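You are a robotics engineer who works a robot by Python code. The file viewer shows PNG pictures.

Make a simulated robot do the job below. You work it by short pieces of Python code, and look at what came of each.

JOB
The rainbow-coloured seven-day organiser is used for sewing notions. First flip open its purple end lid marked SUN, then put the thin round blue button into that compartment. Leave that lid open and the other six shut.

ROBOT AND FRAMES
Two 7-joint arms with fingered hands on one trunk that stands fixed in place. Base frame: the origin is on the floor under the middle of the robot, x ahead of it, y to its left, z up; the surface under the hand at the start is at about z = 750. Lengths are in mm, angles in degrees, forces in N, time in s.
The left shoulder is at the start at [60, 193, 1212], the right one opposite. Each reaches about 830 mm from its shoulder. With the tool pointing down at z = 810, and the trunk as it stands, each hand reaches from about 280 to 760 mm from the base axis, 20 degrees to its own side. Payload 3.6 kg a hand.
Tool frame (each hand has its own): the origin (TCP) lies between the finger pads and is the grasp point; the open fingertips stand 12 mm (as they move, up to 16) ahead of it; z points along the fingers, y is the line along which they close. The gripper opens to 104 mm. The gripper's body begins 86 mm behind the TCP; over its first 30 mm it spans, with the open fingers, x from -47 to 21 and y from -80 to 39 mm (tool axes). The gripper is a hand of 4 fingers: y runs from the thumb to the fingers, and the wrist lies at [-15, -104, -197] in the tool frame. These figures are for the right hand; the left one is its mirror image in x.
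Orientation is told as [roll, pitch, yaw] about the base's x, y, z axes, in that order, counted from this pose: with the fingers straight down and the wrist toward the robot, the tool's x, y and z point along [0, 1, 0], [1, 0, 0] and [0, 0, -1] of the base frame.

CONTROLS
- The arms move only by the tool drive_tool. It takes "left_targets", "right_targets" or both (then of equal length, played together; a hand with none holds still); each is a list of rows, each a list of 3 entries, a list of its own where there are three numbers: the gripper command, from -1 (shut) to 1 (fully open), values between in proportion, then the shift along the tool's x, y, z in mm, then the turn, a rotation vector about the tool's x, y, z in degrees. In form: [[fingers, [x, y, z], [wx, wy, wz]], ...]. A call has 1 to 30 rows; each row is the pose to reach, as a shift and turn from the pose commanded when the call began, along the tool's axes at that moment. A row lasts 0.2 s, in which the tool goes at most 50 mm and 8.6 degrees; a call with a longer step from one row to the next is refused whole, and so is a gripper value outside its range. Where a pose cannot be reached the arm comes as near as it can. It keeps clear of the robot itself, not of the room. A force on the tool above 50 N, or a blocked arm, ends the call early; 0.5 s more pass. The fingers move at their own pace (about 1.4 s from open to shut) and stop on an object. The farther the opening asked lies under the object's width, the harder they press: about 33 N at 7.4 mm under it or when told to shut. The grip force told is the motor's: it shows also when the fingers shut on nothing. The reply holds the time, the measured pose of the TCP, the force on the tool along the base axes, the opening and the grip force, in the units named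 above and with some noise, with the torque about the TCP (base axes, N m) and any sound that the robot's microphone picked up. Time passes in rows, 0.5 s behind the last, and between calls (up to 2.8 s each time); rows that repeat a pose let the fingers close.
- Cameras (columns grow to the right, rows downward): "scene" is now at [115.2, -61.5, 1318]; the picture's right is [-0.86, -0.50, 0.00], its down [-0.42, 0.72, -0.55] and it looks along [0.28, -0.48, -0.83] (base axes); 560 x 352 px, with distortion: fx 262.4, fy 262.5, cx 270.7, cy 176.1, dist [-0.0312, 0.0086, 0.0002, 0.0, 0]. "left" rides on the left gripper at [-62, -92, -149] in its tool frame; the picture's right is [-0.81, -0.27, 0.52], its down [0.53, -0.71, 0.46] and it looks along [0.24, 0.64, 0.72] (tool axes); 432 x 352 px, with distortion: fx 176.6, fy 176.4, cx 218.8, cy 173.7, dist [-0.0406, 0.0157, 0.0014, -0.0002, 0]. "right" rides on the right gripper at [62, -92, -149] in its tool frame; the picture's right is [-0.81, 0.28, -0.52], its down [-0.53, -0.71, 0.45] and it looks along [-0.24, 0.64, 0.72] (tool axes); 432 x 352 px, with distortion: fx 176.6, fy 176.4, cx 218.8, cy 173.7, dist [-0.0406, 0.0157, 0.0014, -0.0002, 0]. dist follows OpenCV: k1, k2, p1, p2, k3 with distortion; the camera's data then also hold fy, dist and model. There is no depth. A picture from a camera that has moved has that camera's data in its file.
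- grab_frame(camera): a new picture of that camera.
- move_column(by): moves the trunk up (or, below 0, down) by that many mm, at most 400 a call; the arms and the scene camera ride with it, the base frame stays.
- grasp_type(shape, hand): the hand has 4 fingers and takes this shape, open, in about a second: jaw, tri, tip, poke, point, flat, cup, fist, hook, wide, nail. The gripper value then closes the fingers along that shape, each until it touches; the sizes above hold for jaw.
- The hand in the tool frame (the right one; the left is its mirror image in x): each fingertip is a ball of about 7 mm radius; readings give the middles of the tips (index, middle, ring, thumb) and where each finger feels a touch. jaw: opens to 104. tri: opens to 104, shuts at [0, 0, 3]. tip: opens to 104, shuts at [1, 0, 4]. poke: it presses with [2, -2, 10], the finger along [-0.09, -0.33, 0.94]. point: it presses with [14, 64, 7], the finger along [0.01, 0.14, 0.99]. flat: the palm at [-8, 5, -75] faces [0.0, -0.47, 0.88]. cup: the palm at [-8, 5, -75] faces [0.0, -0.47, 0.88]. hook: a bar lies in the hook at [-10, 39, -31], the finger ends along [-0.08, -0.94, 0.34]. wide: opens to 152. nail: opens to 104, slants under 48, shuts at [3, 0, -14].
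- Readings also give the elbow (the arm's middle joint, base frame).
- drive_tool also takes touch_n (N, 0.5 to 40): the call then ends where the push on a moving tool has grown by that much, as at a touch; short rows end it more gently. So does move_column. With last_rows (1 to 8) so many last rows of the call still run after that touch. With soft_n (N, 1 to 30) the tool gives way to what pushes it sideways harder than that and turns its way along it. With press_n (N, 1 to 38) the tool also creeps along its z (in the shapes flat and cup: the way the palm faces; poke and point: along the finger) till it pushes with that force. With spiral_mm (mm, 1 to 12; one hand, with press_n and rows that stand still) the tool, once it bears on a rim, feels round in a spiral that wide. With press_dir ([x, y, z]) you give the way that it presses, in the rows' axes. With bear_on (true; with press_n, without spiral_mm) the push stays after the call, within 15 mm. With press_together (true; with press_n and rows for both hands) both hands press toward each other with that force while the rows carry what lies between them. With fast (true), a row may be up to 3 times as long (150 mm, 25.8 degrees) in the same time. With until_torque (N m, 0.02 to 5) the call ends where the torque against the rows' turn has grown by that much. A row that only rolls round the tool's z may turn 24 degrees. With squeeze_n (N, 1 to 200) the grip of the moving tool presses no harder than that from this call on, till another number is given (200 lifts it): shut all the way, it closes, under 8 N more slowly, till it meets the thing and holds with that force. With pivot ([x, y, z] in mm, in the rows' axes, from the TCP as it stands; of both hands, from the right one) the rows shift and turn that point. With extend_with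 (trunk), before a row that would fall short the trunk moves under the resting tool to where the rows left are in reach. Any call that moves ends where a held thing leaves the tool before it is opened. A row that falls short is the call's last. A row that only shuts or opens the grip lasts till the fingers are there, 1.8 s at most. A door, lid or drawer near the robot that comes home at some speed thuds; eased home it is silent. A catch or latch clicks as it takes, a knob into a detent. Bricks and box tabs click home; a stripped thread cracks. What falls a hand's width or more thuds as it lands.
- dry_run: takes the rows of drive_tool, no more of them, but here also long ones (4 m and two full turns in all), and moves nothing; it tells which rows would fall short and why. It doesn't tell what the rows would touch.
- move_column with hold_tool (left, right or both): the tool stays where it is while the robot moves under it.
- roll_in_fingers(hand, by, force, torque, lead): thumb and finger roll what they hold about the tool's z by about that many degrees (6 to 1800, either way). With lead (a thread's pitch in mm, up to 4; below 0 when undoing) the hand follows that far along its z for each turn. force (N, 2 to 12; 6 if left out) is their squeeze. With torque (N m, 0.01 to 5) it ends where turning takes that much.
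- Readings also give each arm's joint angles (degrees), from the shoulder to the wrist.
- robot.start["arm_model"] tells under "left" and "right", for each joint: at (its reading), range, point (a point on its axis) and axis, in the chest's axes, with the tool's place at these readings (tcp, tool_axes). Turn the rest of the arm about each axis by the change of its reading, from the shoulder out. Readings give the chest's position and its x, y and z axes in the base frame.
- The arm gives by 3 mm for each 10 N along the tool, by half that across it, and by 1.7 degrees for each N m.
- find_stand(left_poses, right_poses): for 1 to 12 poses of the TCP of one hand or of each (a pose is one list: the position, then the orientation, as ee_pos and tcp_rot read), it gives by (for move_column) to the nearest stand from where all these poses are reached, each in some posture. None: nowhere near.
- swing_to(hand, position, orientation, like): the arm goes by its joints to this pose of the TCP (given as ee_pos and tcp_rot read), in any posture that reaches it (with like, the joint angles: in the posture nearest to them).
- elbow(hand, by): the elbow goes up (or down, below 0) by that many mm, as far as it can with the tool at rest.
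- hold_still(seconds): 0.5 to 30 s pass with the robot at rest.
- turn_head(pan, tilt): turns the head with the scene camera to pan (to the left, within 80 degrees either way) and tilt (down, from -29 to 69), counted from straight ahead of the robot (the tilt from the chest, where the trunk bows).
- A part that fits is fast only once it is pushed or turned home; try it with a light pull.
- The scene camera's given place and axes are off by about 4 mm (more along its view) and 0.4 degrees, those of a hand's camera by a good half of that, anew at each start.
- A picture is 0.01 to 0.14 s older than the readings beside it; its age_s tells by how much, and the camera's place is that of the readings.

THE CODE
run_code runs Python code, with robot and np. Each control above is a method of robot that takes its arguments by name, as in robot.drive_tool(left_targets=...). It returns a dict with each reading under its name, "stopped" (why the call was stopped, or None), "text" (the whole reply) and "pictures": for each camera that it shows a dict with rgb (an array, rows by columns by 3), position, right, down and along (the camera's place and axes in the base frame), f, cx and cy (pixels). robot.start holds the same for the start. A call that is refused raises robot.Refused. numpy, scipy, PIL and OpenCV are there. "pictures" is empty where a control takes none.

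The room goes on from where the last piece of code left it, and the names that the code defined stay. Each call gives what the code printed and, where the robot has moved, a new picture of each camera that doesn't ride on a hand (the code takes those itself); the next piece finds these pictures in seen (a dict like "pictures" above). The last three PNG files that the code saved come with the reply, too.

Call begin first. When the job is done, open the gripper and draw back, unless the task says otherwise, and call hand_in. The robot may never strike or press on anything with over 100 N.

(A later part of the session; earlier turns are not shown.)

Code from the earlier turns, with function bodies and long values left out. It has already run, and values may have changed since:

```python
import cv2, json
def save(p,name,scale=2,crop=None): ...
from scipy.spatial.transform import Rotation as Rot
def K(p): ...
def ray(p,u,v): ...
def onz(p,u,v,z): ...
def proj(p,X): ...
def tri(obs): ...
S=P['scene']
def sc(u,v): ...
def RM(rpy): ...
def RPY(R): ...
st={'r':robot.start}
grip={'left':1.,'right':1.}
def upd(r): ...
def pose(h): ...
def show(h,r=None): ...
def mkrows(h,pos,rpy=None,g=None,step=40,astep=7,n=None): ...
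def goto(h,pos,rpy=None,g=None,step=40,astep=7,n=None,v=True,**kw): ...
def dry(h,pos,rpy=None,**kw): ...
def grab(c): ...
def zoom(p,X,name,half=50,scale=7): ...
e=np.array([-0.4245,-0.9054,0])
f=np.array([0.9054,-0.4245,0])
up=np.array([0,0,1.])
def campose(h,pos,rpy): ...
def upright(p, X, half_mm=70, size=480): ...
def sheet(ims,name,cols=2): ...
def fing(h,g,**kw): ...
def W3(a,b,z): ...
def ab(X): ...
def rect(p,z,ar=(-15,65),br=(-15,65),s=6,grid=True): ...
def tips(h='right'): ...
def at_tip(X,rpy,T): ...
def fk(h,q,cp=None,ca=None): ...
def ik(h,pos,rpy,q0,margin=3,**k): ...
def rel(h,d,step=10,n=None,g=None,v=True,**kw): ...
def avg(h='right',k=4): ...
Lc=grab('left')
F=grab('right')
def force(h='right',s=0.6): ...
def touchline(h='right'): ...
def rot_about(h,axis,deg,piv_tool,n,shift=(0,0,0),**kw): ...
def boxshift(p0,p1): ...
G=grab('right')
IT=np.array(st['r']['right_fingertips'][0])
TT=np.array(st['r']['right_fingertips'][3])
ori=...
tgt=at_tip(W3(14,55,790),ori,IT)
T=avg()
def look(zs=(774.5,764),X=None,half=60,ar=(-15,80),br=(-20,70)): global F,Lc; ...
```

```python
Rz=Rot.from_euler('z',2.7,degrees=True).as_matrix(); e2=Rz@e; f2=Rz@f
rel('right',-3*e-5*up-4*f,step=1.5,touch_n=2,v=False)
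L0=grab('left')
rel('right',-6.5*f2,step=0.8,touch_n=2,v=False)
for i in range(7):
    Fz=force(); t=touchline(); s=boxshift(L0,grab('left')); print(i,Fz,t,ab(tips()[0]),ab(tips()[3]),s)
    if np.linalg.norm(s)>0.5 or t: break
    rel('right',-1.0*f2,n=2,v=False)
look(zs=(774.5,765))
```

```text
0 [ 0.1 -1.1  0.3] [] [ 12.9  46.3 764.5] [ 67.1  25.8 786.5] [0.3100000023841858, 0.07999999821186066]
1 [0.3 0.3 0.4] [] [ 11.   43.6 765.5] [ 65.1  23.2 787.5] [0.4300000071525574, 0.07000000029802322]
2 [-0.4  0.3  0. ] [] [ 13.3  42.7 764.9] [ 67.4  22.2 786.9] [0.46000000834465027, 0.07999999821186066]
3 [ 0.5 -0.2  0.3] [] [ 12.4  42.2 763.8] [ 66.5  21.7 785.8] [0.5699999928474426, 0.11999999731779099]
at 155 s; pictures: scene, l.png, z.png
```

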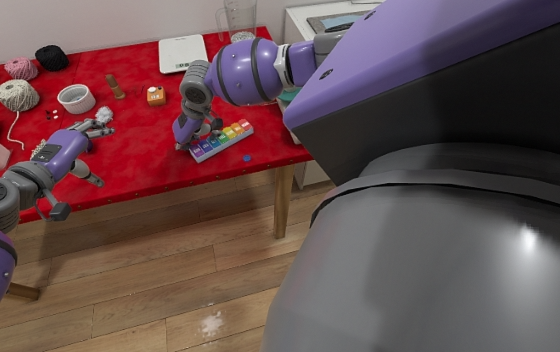

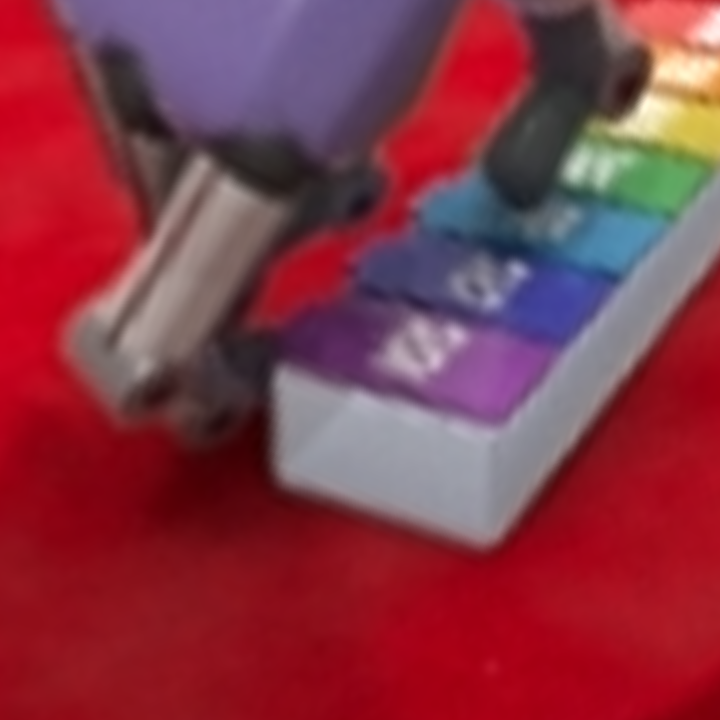

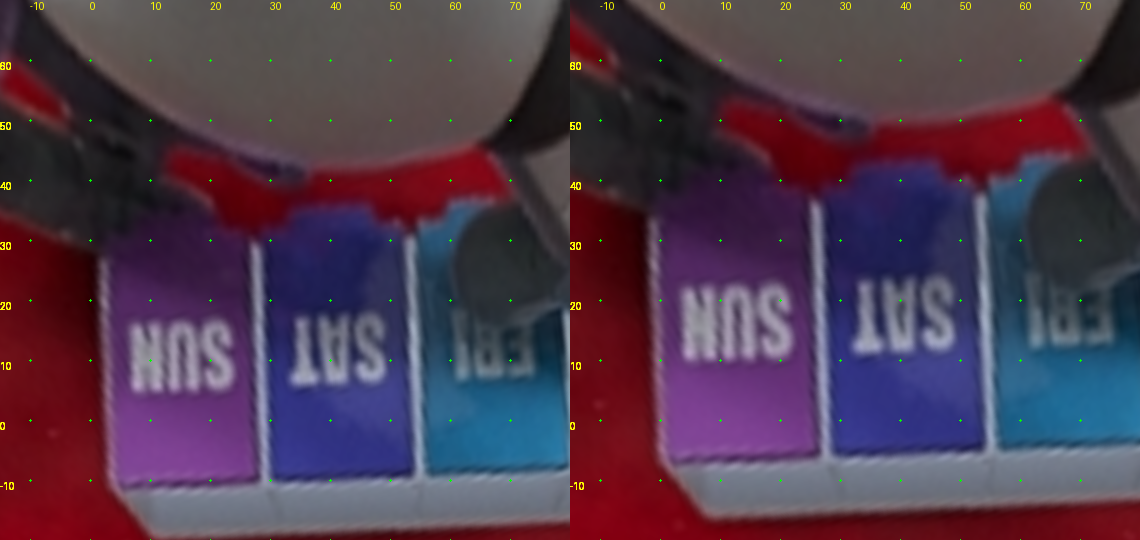

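```python
def boxshift(p0,p1):
    uv=proj(p0,[W3(12,-3,750),W3(12,-3,768),W3(10,15,753),W3(10,15,765),W3(30,-3,750)])
    x0,y0=np.floor(uv.min(0)-3).astype(int); x1,y1=np.ceil(uv.max(0)+5).astype(int)
    g=lambda p:(p['rgb'][...,1].astype(np.float32))
    a=g(p0)[y0:y1,x0:x1]; b=g(p1)[y0:y1,x0:x1]
    M=np.eye(2,3,dtype=np.float32); cv2.findTransformECC(a,b,M,cv2.MOTION_TRANSLATION,(3,50,1e-4),None,3)
    return [round(float(x),2) for x in M[:,2]*1.8]
L0=grab('left')
for i in range(6):
    rel('right',-1.0*f2,n=2,v=False)
    Fz=force(); t=touchline(); s=boxshift(L0,grab('left')); print(i,Fz,t,ab(tips()[0]),ab(tips()[3]),s)
    if np.linalg.norm(s)>0.6 or t: break
look(zs=(774.5,765))
```

```text
0 [0.  0.6 0.1] [] [ 13.   41.4 764.1] [ 67.2  20.9 786.1] [0.58, -0.04]
1 [0.1 0.4 0. ] [] [ 11.5  41.5 764.6] [ 65.6  21.1 786.6] [1.26, -0.2]
at 157 s; pictures: scene, l.png, z.png
```

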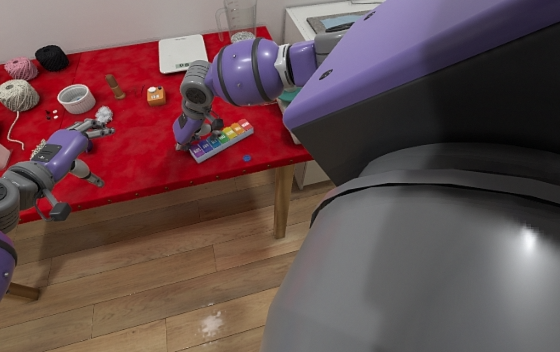

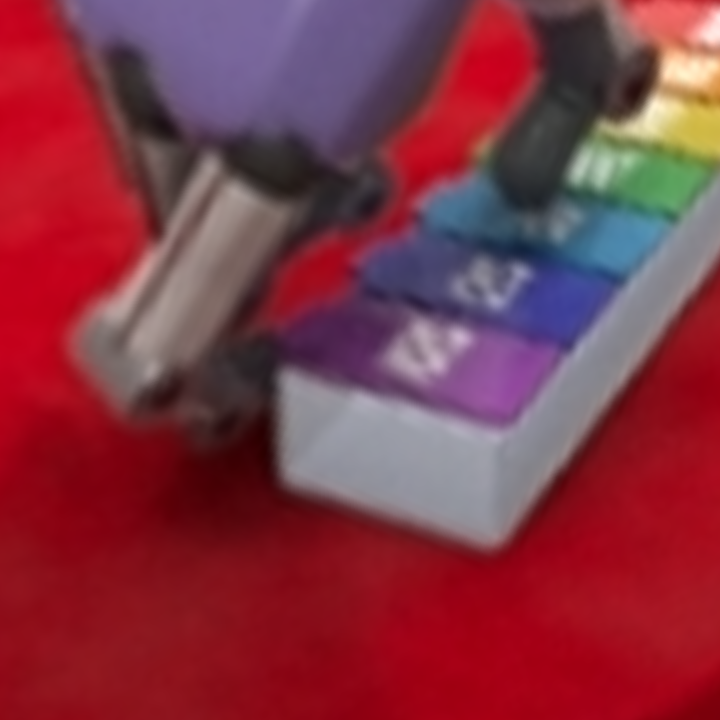

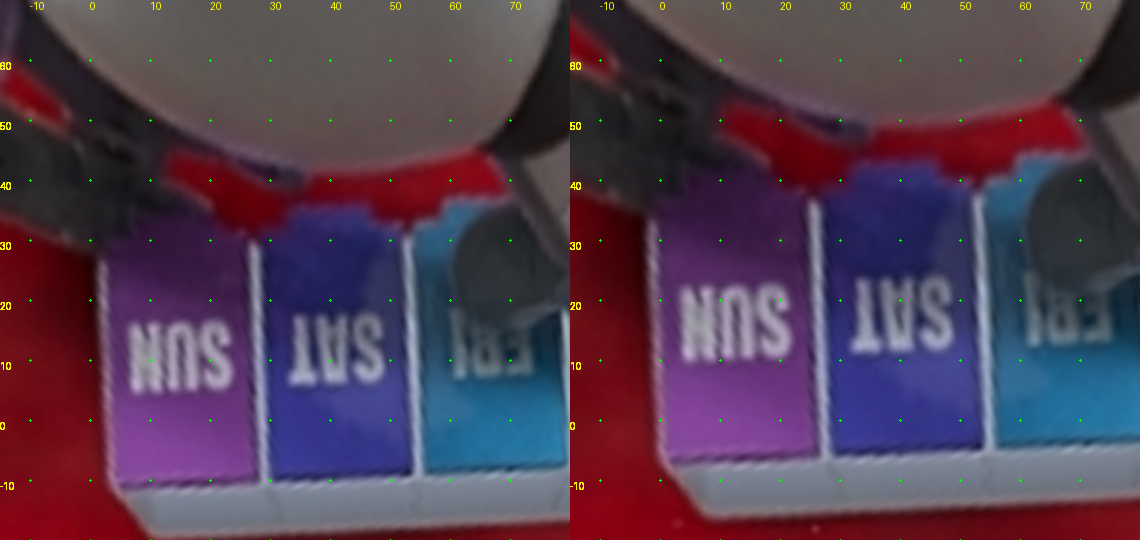

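```python
L0=grab('left')
for i in range(8):
    rel('right',-0.8*up,n=2,v=False); Fz=force(); print(i,Fz,touchline(),ab(tips()[0]),boxshift(L0,grab('left')))
    if Fz[2]>5.0: break
import re
def touches(h='right'):
    t=touchline(h)
    if not t: return [None]*4
    return eval(re.sub(r'(?<=[\[ ])-(?=[,\]])','None',t[0].split(':',1)[1].strip()))
PIV=touches()[3]; print(PIV)
for i in range(3):
    rot_about('right',f2+0.15*up,2.0,PIV,4); print(force(),touchline(),ab(tips()[0]),st['r']['right_fingertips'][0],boxshift(L0,grab('left')))
look(zs=(774.5,770))
```

```text
0 [ 0.4 -0.8  0. ] [] [ 13.7  40.  764.3] [0.94, -0.03]
1 [-0.3  0.5  0. ] [] [ 13.2  39.9 763.2] [1.02, -0.06]
2 [-0.3 -0.4  1.2] ['right_touch: [-, -, -, [7.0, -27.0, -7.2]]'] [ 13.1  39.9 762.7] [0.96, 0.01]
3 [1.3 0.4 2.3] ['right_touch: [-, -, -, [7.1, -26.6, -7.7]]'] [ 13.1  39.9 761.7] [1.08, -0.06]
4 [ 0.5 -0.4  4.5] ['right_touch: [-, -, -, [6.9, -26.8, -6.4]]'] [ 12.5  40.7 762.7] [0.94, 0.03]
5 [2.4 0.4 5.5] ['right_touch: [-, -, -, [6.7, -27.0, -7.7]]'] [ 12.8  40.7 762.7] [1.14, -0.02]
[6.7, -27.0, -7.7]
right t 165.3 pos [506.0, -379.7, 761.7] rot [-14.4, 18.6, 44.3] F [0.2, 0.7, 6.0] gap 47.1 gf 0.1 stopped None
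   > right_touch: [-, -, -, [7.1, -26.8, -8.4]]
[0.5 0.4 5.8] ['right_touch: [-, -, -, [7.4, -26.2, -7.7]]'] [ 13.   40.9 764. ] [1.4, 31.1, -13.7] [1.02, 0.1]
right t 167.3 pos [506.0, -378.6, 763.1] rot [-13.4, 16.5, 45.0] F [1.6, 1.4, 5.1] gap 47.5 gf 0.0 stopped None
   > right_touch: [[6.3, 28.8, -14.9], -, -, [7.4, -26.5, -8.1]]
[ 1.7 -0.1  5.5] ['right_touch: [[6.7, 28.0, -13.9], -, -, [7.3, -27.6, -8.4]]'] [ 12.2  40.3 766.7] [1.4, 31.1, -13.7] [1.31, -0.01]
right t 169.1 pos [506.4, -378.3, 763.8] rot [-12.6, 15.0, 45.4] F [0.4, -0.5, 4.9] gap 46.3 gf 0.0 stopped None
   > right_touch: [[3.7, 28.2, -18.1], -, -, [7.3, -26.8, -7.8]]
[0.5 1.  4.5] ['right_touch: [[3.5, 28.6, -17.9], -, -, [7.5, -26.9, -7.5]]'] [ 11.3  40.4 768.6] [1.4, 31.1, -13.7] [1.21, -0.02]
at 170 s; pictures: scene, l.png, z.png
```

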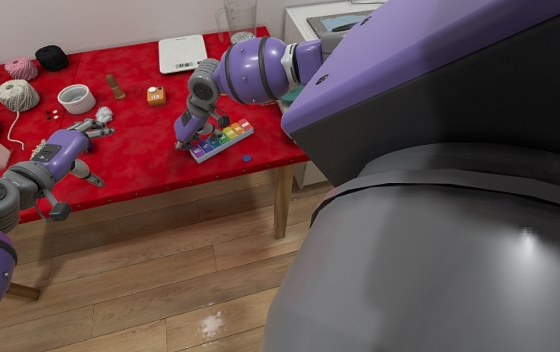

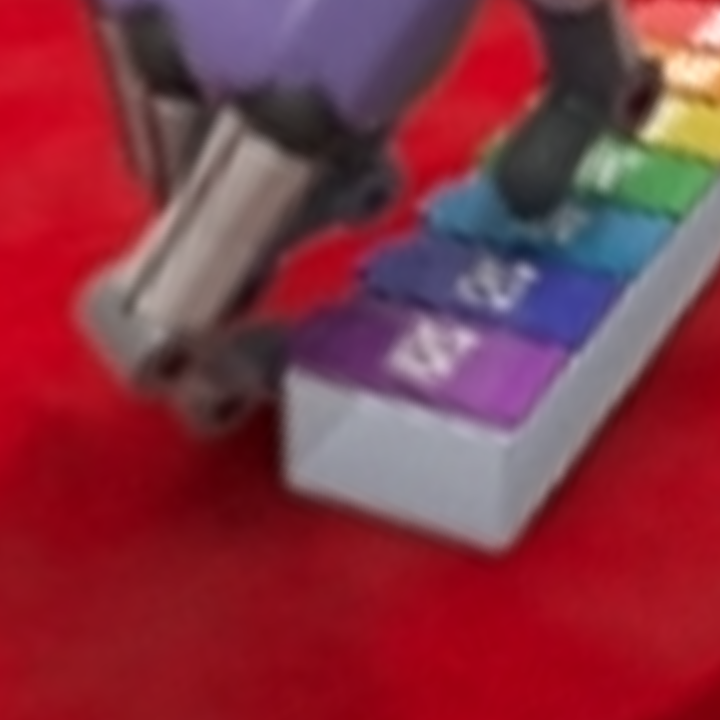

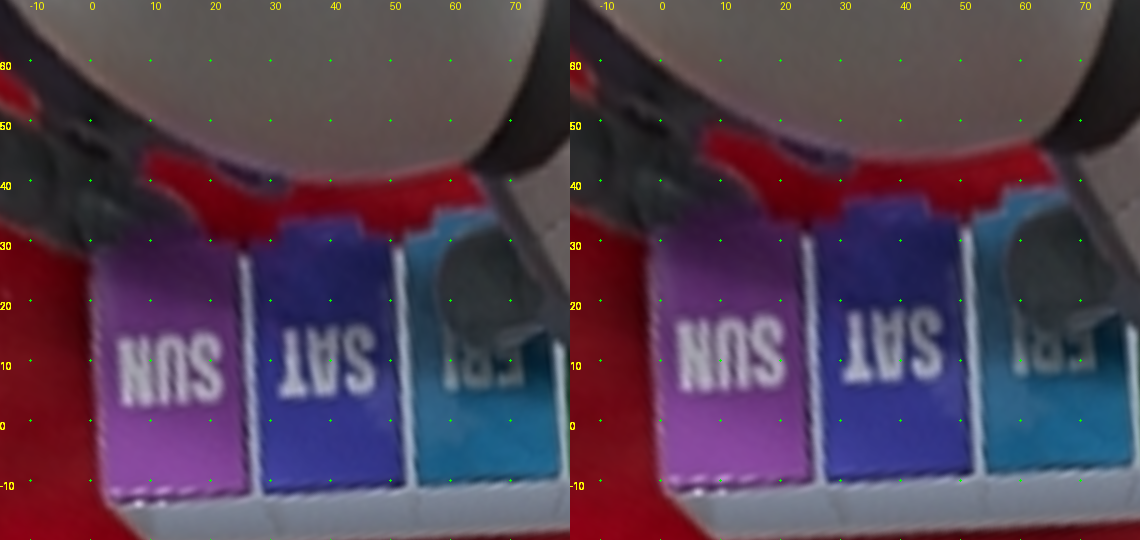

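```python
for i in range(3):
    r=rot_about('right',f2+0.12*up,1.8,PIV,4,shift=-0.2*up); print(force(),touchline(),ab(tips()[0]),st['r']['right_fingertips'][0],boxshift(L0,grab('left')))
print(r['text'])
look(zs=(774.5,770))
```

```text
right t 171.0 pos [507.4, -377.3, 763.8] rot [-12.0, 13.4, 45.7] F [-0.7, -0.2, 6.9] gap 47.0 gf 0.1 stopped None
   > right_touch: [[3.0, 28.6, -18.9], -, -, [8.1, -27.9, -6.4]]
[-0.1 -0.3  4.8] ['right_touch: [[3.1, 29.2, -18.3], -, -, [7.0, -26.9, -7.9]]'] [ 10.8  40.8 769.3] [1.4, 31.1, -13.7] [1.19, -0.1]
right t 172.6 pos [507.3, -377.3, 764.8] rot [-11.1, 11.7, 46.0] F [-0.3, 0.4, 4.9] gap 46.7 gf 0.1 stopped None
   > right_touch: [[3.2, 28.9, -18.6], -, -, [6.9, -27.2, -7.9]]
[ 0.3 -0.7  5.2] ['right_touch: [[5.3, 28.4, -14.9], -, -, [6.6, -27.2, -7.1]]'] [ 11.5  40.6 772.6] [0.9, 29.9, -14.5] [1.24, -0.2]
right t 174.3 pos [506.1, -377.6, 765.2] rot [-10.5, 10.1, 46.6] F [-1.0, -0.3, 7.5] gap 45.7 gf 0.1 stopped None
   > right_touch: [[6.8, 29.6, -14.4], -, -, [7.6, -25.9, -7.9]]
[-0.2 -0.7  6.2] ['right_touch: [[5.8, 29.1, -14.3], -, -, [7.3, -26.8, -7.9]]'] [ 11.5  40.3 773.3] [0.6, 30.8, -14.0] [1.06, -0.28]
time: 174.3
left_ee_pos: [601.8, -179.7, 869.0]
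left_tcp_rot: [0.1, -29.7, -67.9]
left_wrist_force: [-0.3, 0.5, 0.8]
left_wrist_torque: [-0.01, -0.03, 0.01]
left_finger_gap: 103.5
left_grasp_force: 0.0
left_shape: jaw
left_fingertips: [[-5.1, 58.0, 3.7], [11.0, 59.5, 4.5], [27.6, 60.2, -0.3], [0.0, -58.0, 2.1]]
left_joint angles: [82.2, 3.5, -73.8, 50.6, 112.4, -25.2, -62.2]
left_elbow: [329.4, 186.5, 1055.4]
right_ee_pos: [506.1, -377.6, 765.2]
right_tcp_rot: [-10.5, 10.1, 46.6]
right_wrist_force: [-1.0, -0.3, 7.5]
right_wrist_torque: [-0.06, 0.16, -0.08]
right_finger_gap: 45.7
right_grasp_force: 0.1
right_shape: nail
right_fingertips: [[1.4, 31.3, -14.0], [-9.2, -4.5, -46.6], [-25.2, -7.1, -54.9], [1.3, -30.6, -15.4]]
right_touch: [[6.8, 29.6, -14.4], -, -, [7.6, -25.9, -7.9]]
right_joint angles: [62.3, 60.8, -59.5, 78.4, 80.1, -42.3, -42.1]
right_elbow: [178.7, -450.5, 1087.2]
right joints allow a turn about the tool's z of: [200.0, -70.0]
trunk travel left (down, up): [-443.0, 93.0]
chest position: [40.1, 0.4, 1221.6]
chest axes: [[0.9137, -0.0001, -0.4065], [0.0, 1.0, -0.0002], [0.4065, 0.0002, 0.9137]]
head pan, tilt: [-59.8, 56.6]
at 175 s; pictures: scene, l.png, z.png
```

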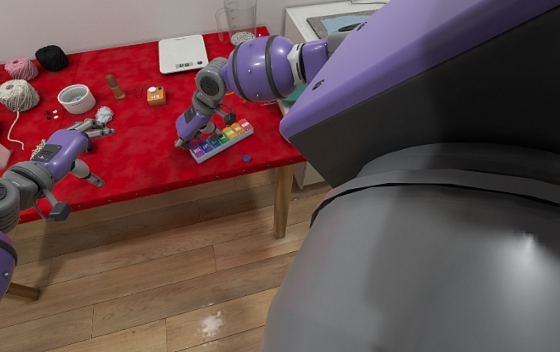

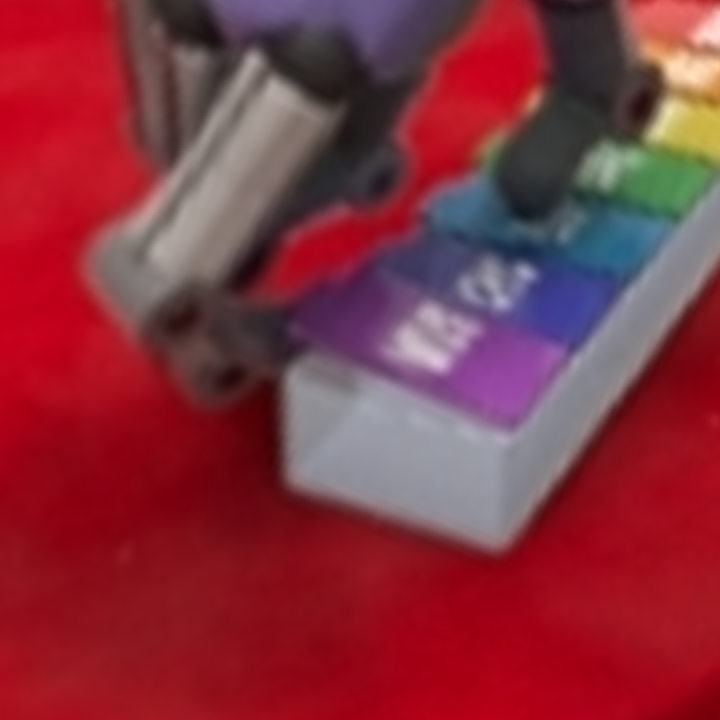

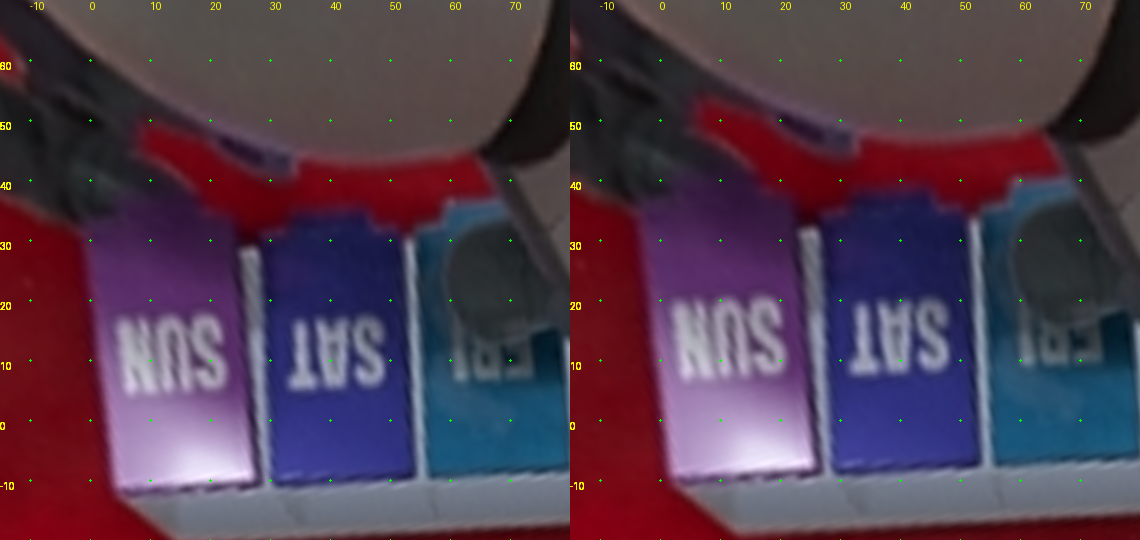

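```python
L0=grab('left')
rel('right',5*up,step=1.25,v=False); print(force(),touchline(),ab(tips()[0]),boxshift(L0,grab('left')))
T=avg(); I0=T[0]; print(ab(I0))
H=W3(ab(I0)[0],-7.7,773.5)+2*e2
def arc(r,phi): return H+r*(np.cos(np.radians(phi))*f2+np.sin(np.radians(phi))*up)
def path(h,pts,cur,step=2.5,**kw):
    p,R=pose(h); rows=[]; last=np.array(cur,float)
    for X in pts:
        n=int(np.ceil(np.linalg.norm(X-last)/step))
        for i in range(n): rows.append([grip[h],(R.T@(last+(X-last)*(i+1)/n-cur)).tolist(),[0,0,0]])
        last=X
    r=upd(robot.drive_tool(**{h+'_targets':rows},**kw)); show(h); return r
path('right',[arc(47,11),arc(43,19),arc(39,28)],I0,touch_n=3)
print(ab(tips()[0]),boxshift(L0,grab('left')))
look(zs=(774.5,790))
```

```text
[ 1.1  0.1 -0.3] [] [  9.7  39.8 775.3] [1.35, -0.43]
[  9.6  39.8 775.3]
right t 181.0 pos [493.7, -371.9, 783.1] rot [-10.5, 9.7, 46.5] F [1.4, -0.2, -0.3] gap 48.0 gf 0.0 stopped None
[ 11.5  26.5 790.4] [1.01, -0.49]
at 181 s; pictures: scene, l.png, z.png
```

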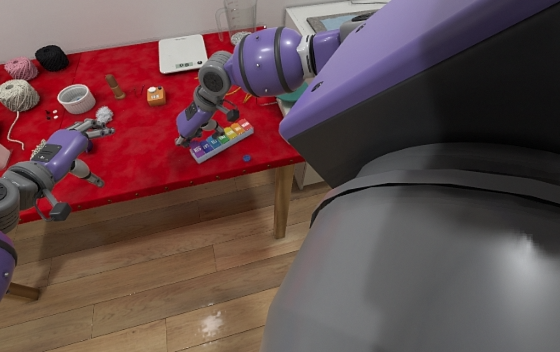

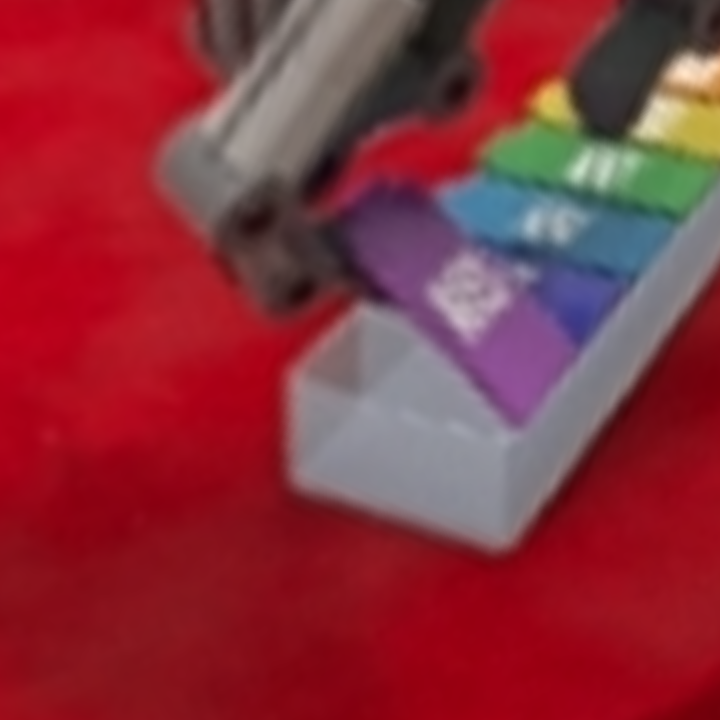

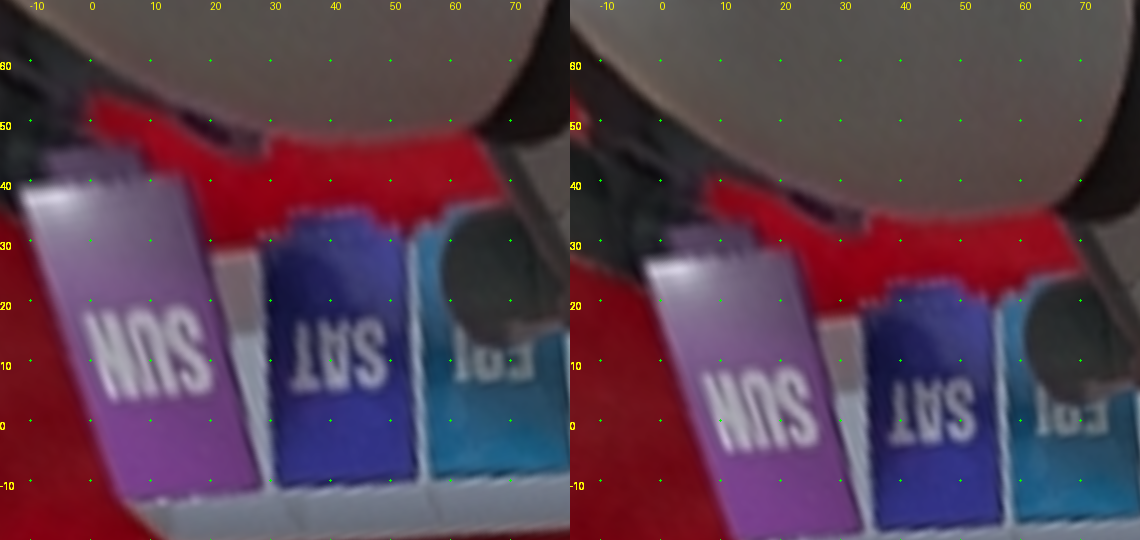

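```python
cur=arc(39,28)
for phis in [(38,48,58),(68,78)]:
    pts=[arc(38,p) for p in phis]; path('right',pts,cur,touch_n=3); cur=pts[-1]
    s=boxshift(L0,grab('left')); print(ab(tips()[0]),s)
    if np.linalg.norm(np.array(s)-[1,-.5])>1.5: break
look(zs=(774.5,800),br=(-40,50))
```

```text
right t 183.2 pos [479.7, -367.1, 796.5] rot [-10.5, 9.7, 46.5] F [0.0, 0.5, 0.4] gap 48.0 gf 0.1 stopped None
[ 13.1  11.8 803.8] [0.99, -0.54]
right t 184.8 pos [469.1, -362.2, 802.8] rot [-10.5, 9.7, 46.5] F [-0.3, 0.1, -1.1] gap 48.0 gf 0.2 stopped None
[ 13.2   0.1 810.1] [0.9, -0.44]
at 185 s; pictures: scene, l.png, z.png
```

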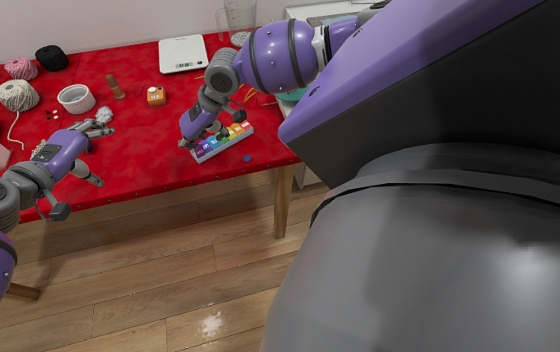

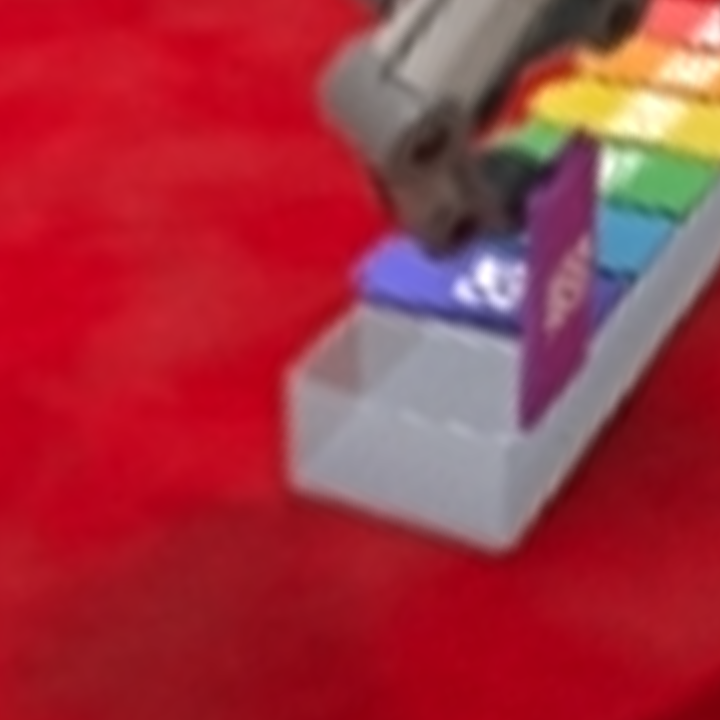

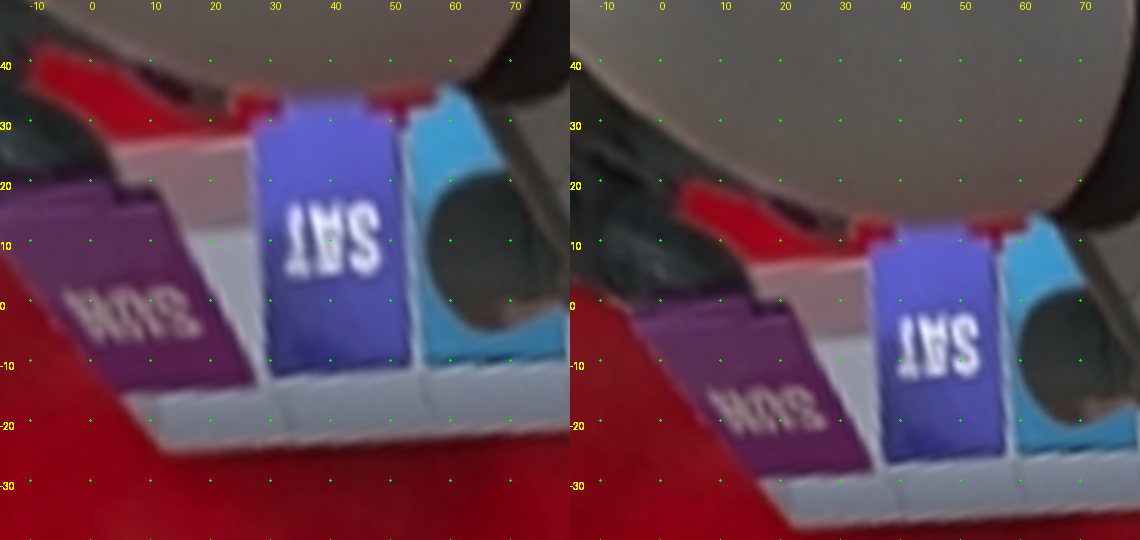

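```python
L0=grab('left'); ims=[]
for phi in [86,93,100,107,114,121]:
    pts=[arc(38,phi)]; path('right',pts,cur,step=1.6,touch_n=2.5); cur=pts[-1]
    Lc=grab('left'); s=boxshift(L0,Lc); print(phi,ab(tips()[0]),s); ims.append(upright(Lc,W3(12,5,782),55,360))
    if np.linalg.norm(s)>0.6 or st['r']['stopped']: break
sheet(ims,'seq.png',3)
look(zs=(774.5,800),br=(-40,50))
```

```text
right t 186.0 pos [464.1, -359.3, 803.8] rot [-10.5, 9.7, 46.6] F [-0.2, -0.6, 0.0] gap 48.0 gf 0.1 stopped None
86 [ 12.6  -5.7 811.1] [0.15, -0.06]
right t 187.0 pos [460.8, -357.1, 802.6] rot [-10.6, 9.8, 46.6] F [-0.1, -0.1, 0.4] gap 48.0 gf 0.1 stopped None
93 [ 12.   -9.6 809.8] [0.16, -0.07]
right t 187.9 pos [455.7, -356.1, 802.9] rot [-10.4, 9.7, 46.6] F [-0.7, -0.4, -0.6] gap 48.0 gf 0.1 stopped None
100 [ 13.3 -14.6 810.2] [0.11, -0.08]
right t 188.9 pos [452.5, -354.6, 801.2] rot [-10.5, 9.7, 46.7] F [0.8, -0.1, 0.0] gap 48.0 gf 0.0 stopped None
107 [ 13.3 -18.2 808.5] [0.13, -0.01]
right t 189.9 pos [447.2, -352.5, 800.0] rot [-10.4, 9.7, 46.7] F [-0.6, -0.9, 0.0] gap 48.0 gf 0.1 stopped None
114 [ 13.7 -23.9 807.3] [0.26, -0.2]
right t 191.0 pos [443.9, -351.9, 798.5] rot [-10.4, 9.7, 46.7] F [0.5, 0.5, 1.1] gap 48.0 gf 0.0 stopped None
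   > right_touch: [[3.9, 27.8, -5.5], -, -, -]
121 [ 14.5 -27.1 805.8] [0.9, -1.23]
at 191 s; pictures: scene, seq.png, l.png, z.png
```

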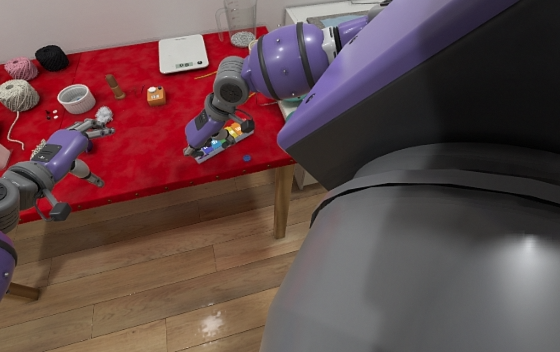

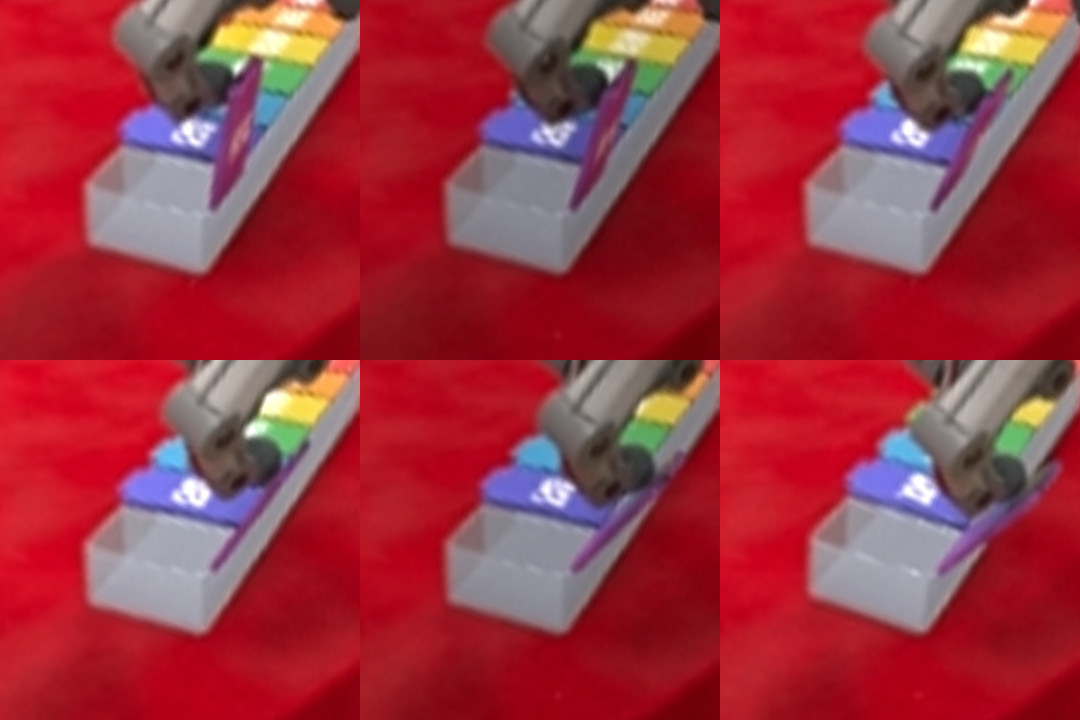

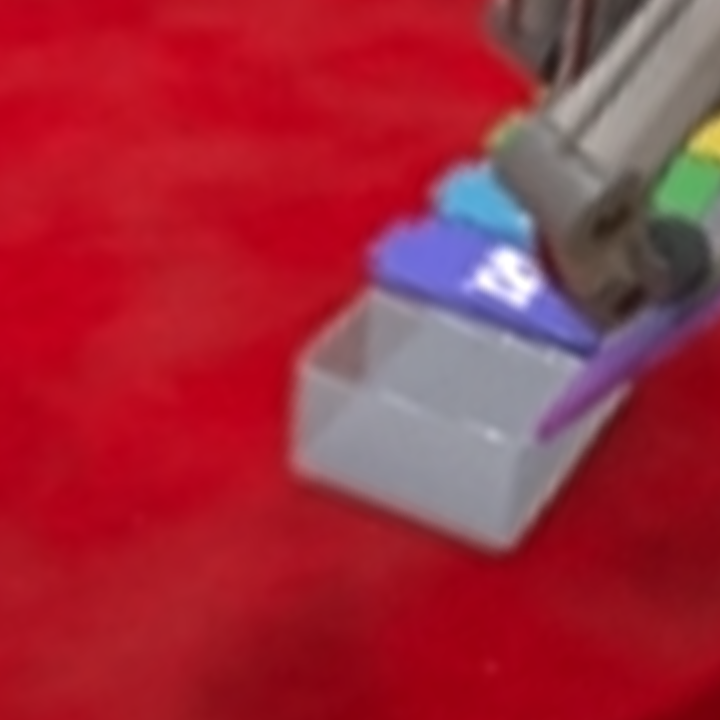

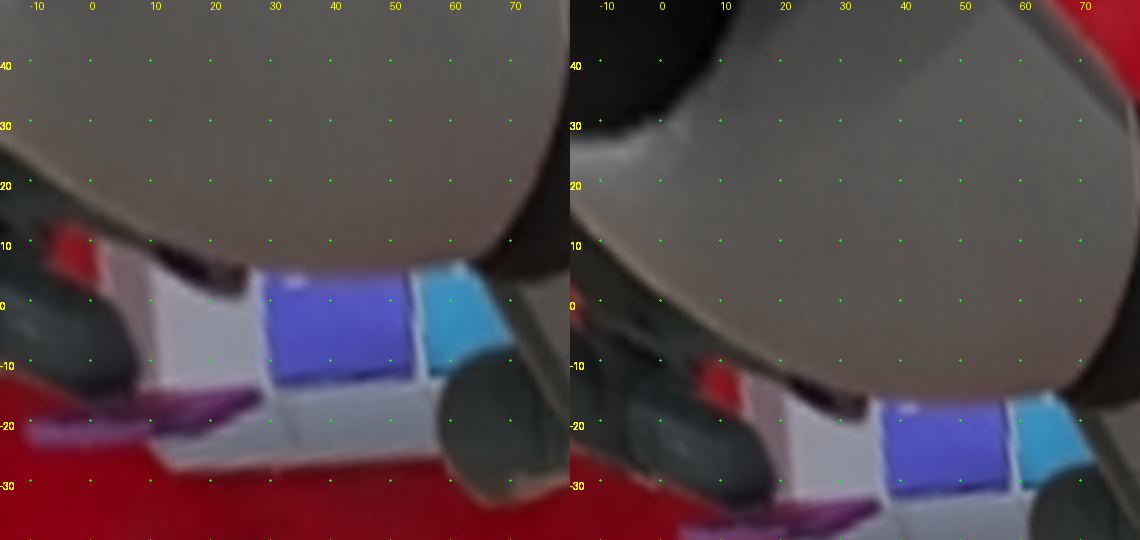

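```python
pts=[arc(38,114),arc(38,107),arc(38,98)]; path('right',pts,cur,step=0.9); cur=pts[-1]
Lc=grab('left'); print(boxshift(L0,Lc)); im1=upright(Lc,W3(12,5,782),55,480)
rel('right',40*up+12*f,step=8)
Lc=grab('left'); print(boxshift(L0,Lc)); sheet([im1,upright(Lc,W3(12,5,782),55,480)],'l.png')
F=grab('right'); save(F,'r.png')
```

```text
right t 195.0 pos [458.1, -355.9, 803.1] rot [-10.4, 9.7, 46.7] F [-0.3, 0.9, 0.6] gap 47.7 gf 0.0 stopped None
[0.32, -0.04]
right t 196.5 pos [469.3, -360.9, 841.9] rot [-10.4, 9.7, 46.7] F [0.2, -0.7, 0.9] gap 47.7 gf 0.1 stopped None
[0.37, -0.06]
at 197 s; pictures: scene, l.png, r.png
```

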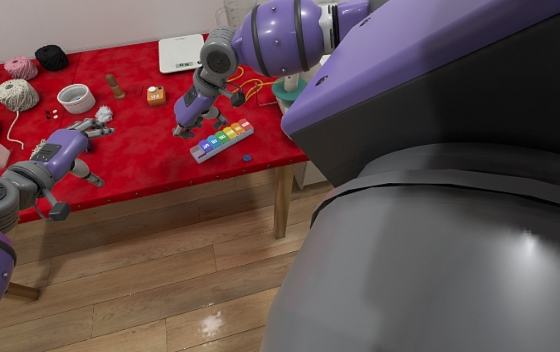

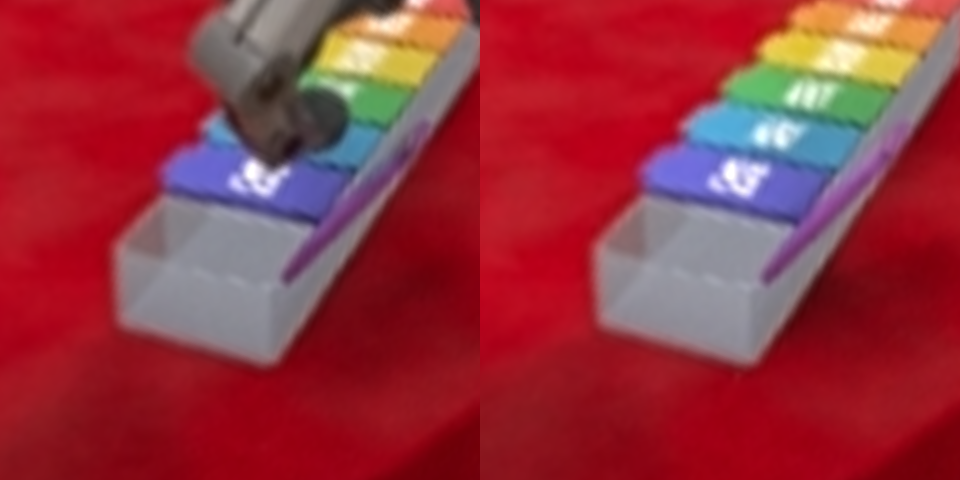

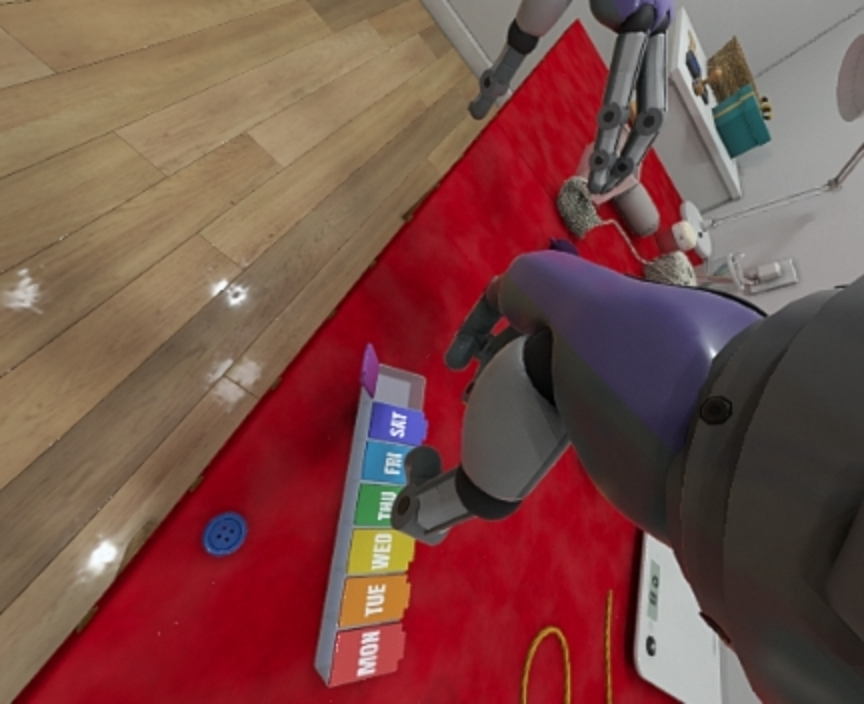

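```python
goto('right',W3(70,10,860),[0,15,10],step=20,astep=6)
avg(k=2); G1=grab('right')
goto('right',W3(150,-50,830),[0,10,10],step=20,astep=6)
avg(k=2); G2=grab('right')
save(G2,'r.png')
sheet([rect(G1,773,(-15,65),(-40,40)),rect(G2,773,(-15,65),(-40,40)),rect(G1,753,(90,140),(-95,-45),9.6),rect(G2,753,(90,140),(-95,-45),9.6)],'z.png')
```

```text
right t 198.4 pos [472.8, -391.9, 862.5] rot [-0.1, 15.0, 10.1] F [0.1, 0.1, 0.0] gap 47.7 gf 0.1 stopped None
right t 200.9 pos [386.2, -439.4, 827.5] rot [0.3, 9.8, 10.0] F [-0.7, -0.3, 0.7] gap 47.7 gf 0.0 stopped None
at 202 s; pictures: scene, r.png, z.png
```

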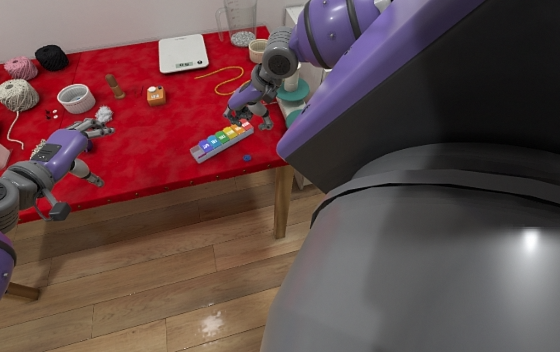

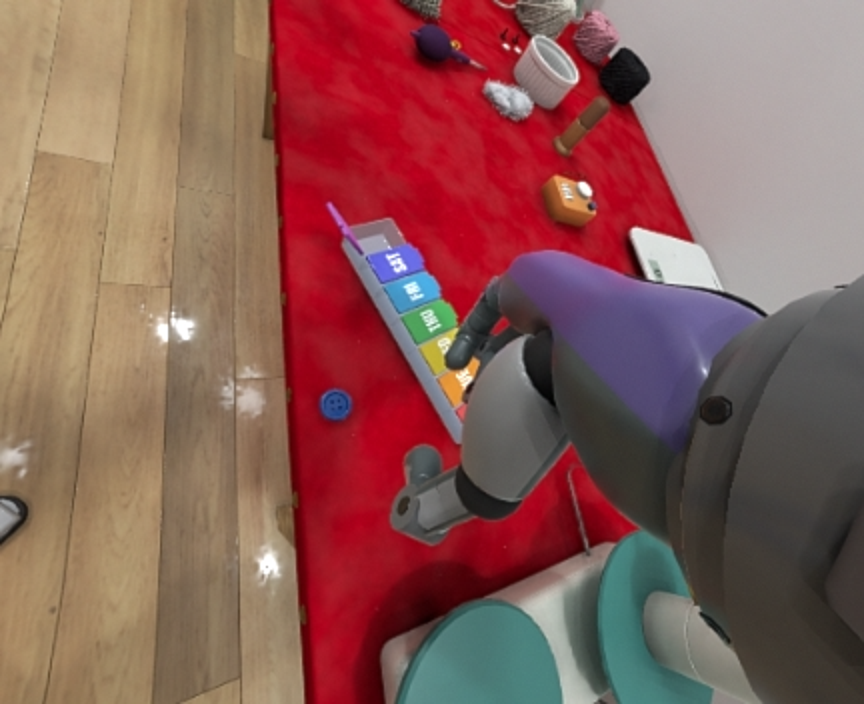

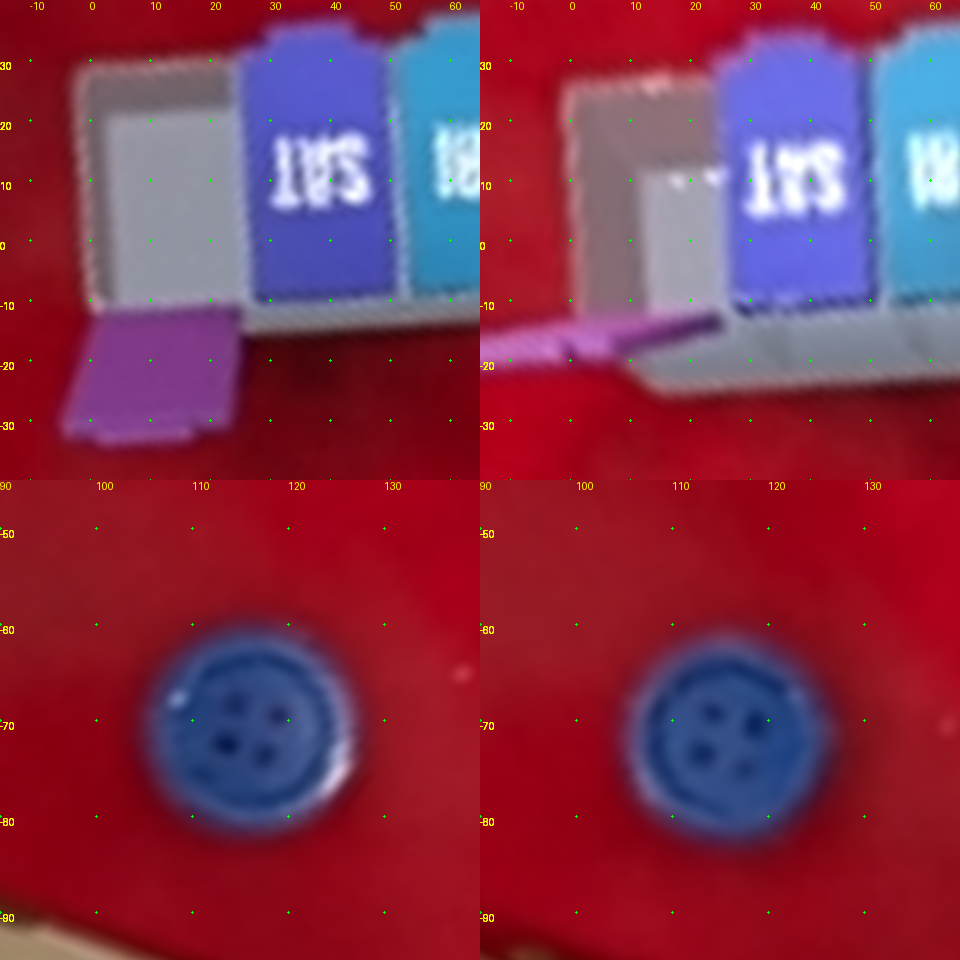

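```python
print('knob',tri([(seen['scene'] if False else S,311,123),(G,478/2,662/2)]))
print('disc',tri([(S,304,123),(G,450/2,595/2)]), 'disc edge',onz(G2,490/2,600/2,805),onz(G2,430/2,640/2,805),'base corner',onz(G2,385/2,645/2,775))
BT=W3(116,-71.3,750.5)
ori=[0,0,18]
goto('right',[BT[0],BT[1],810],ori,step=12,astep=4)
fing('right',-0.37); upd(robot.hold_still(seconds=0.5)); print(st['r']['right_fingertips'],st['r']['right_finger_gap'])
IT=np.array(st['r']['right_fingertips'][0]); TT=np.array(st['r']['right_fingertips'][3]); MID=(IT+TT)/2
avg(k=2)
goto('right',at_tip([BT[0]+2,BT[1]-2,768],ori,MID),ori,step=8,touch_n=3)
T=avg(); print(T[0],T[3],(T[0]+T[3])/2,BT)
F=grab('right'); save(F,'r.png',6,(170,150,270,270))
sheet([rect(F,z,(76,156),(-111,-31)) for z in [753,T[0][2]]],'z.png'); print(ab(T[0]),ab(T[3]))
Lc=grab('left'); upright(Lc,BT+[0,0,15],70,600).save('l.png')
```

```text
knob (array([ 269.2, -531.6,  829.5]), [1.600054230599079, 1.600054230598915])
disc (array([ 297.2, -556.1,  790.9]), [3.808047188358162, 3.8080471883578673]) disc edge [ 335.8 -525.4  805. ] [ 306.1 -502.6  805. ] base corner [ 291.9 -498.3  775. ]
right t 203.1 pos [381.0, -397.8, 811.4] rot [-0.4, -0.2, 18.0] F [-0.5, -0.6, 0.1] gap 47.7 gf 0.0 stopped None
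[[2.3, 23.6, -14.3], [-9.2, -4.5, -46.6], [-25.1, -7.7, -55.8], [1.7, -24.1, -13.8]] 31.6
right t 208.5 pos [383.9, -402.5, 751.3] rot [0.1, 0.1, 17.8] F [-0.1, 0.3, 0.0] gap 31.6 gf 0.0 stopped None
[ 405.8 -392.9  765.9] [ 360.6 -408.1  765.4] [ 383.2 -400.5  765.7] [ 381.3 -398.6  750.5]
[100.5 -51.5 765.9] [133.4 -86.  765.4]
at 211 s; pictures: scene, r.png, z.png, l.png
```

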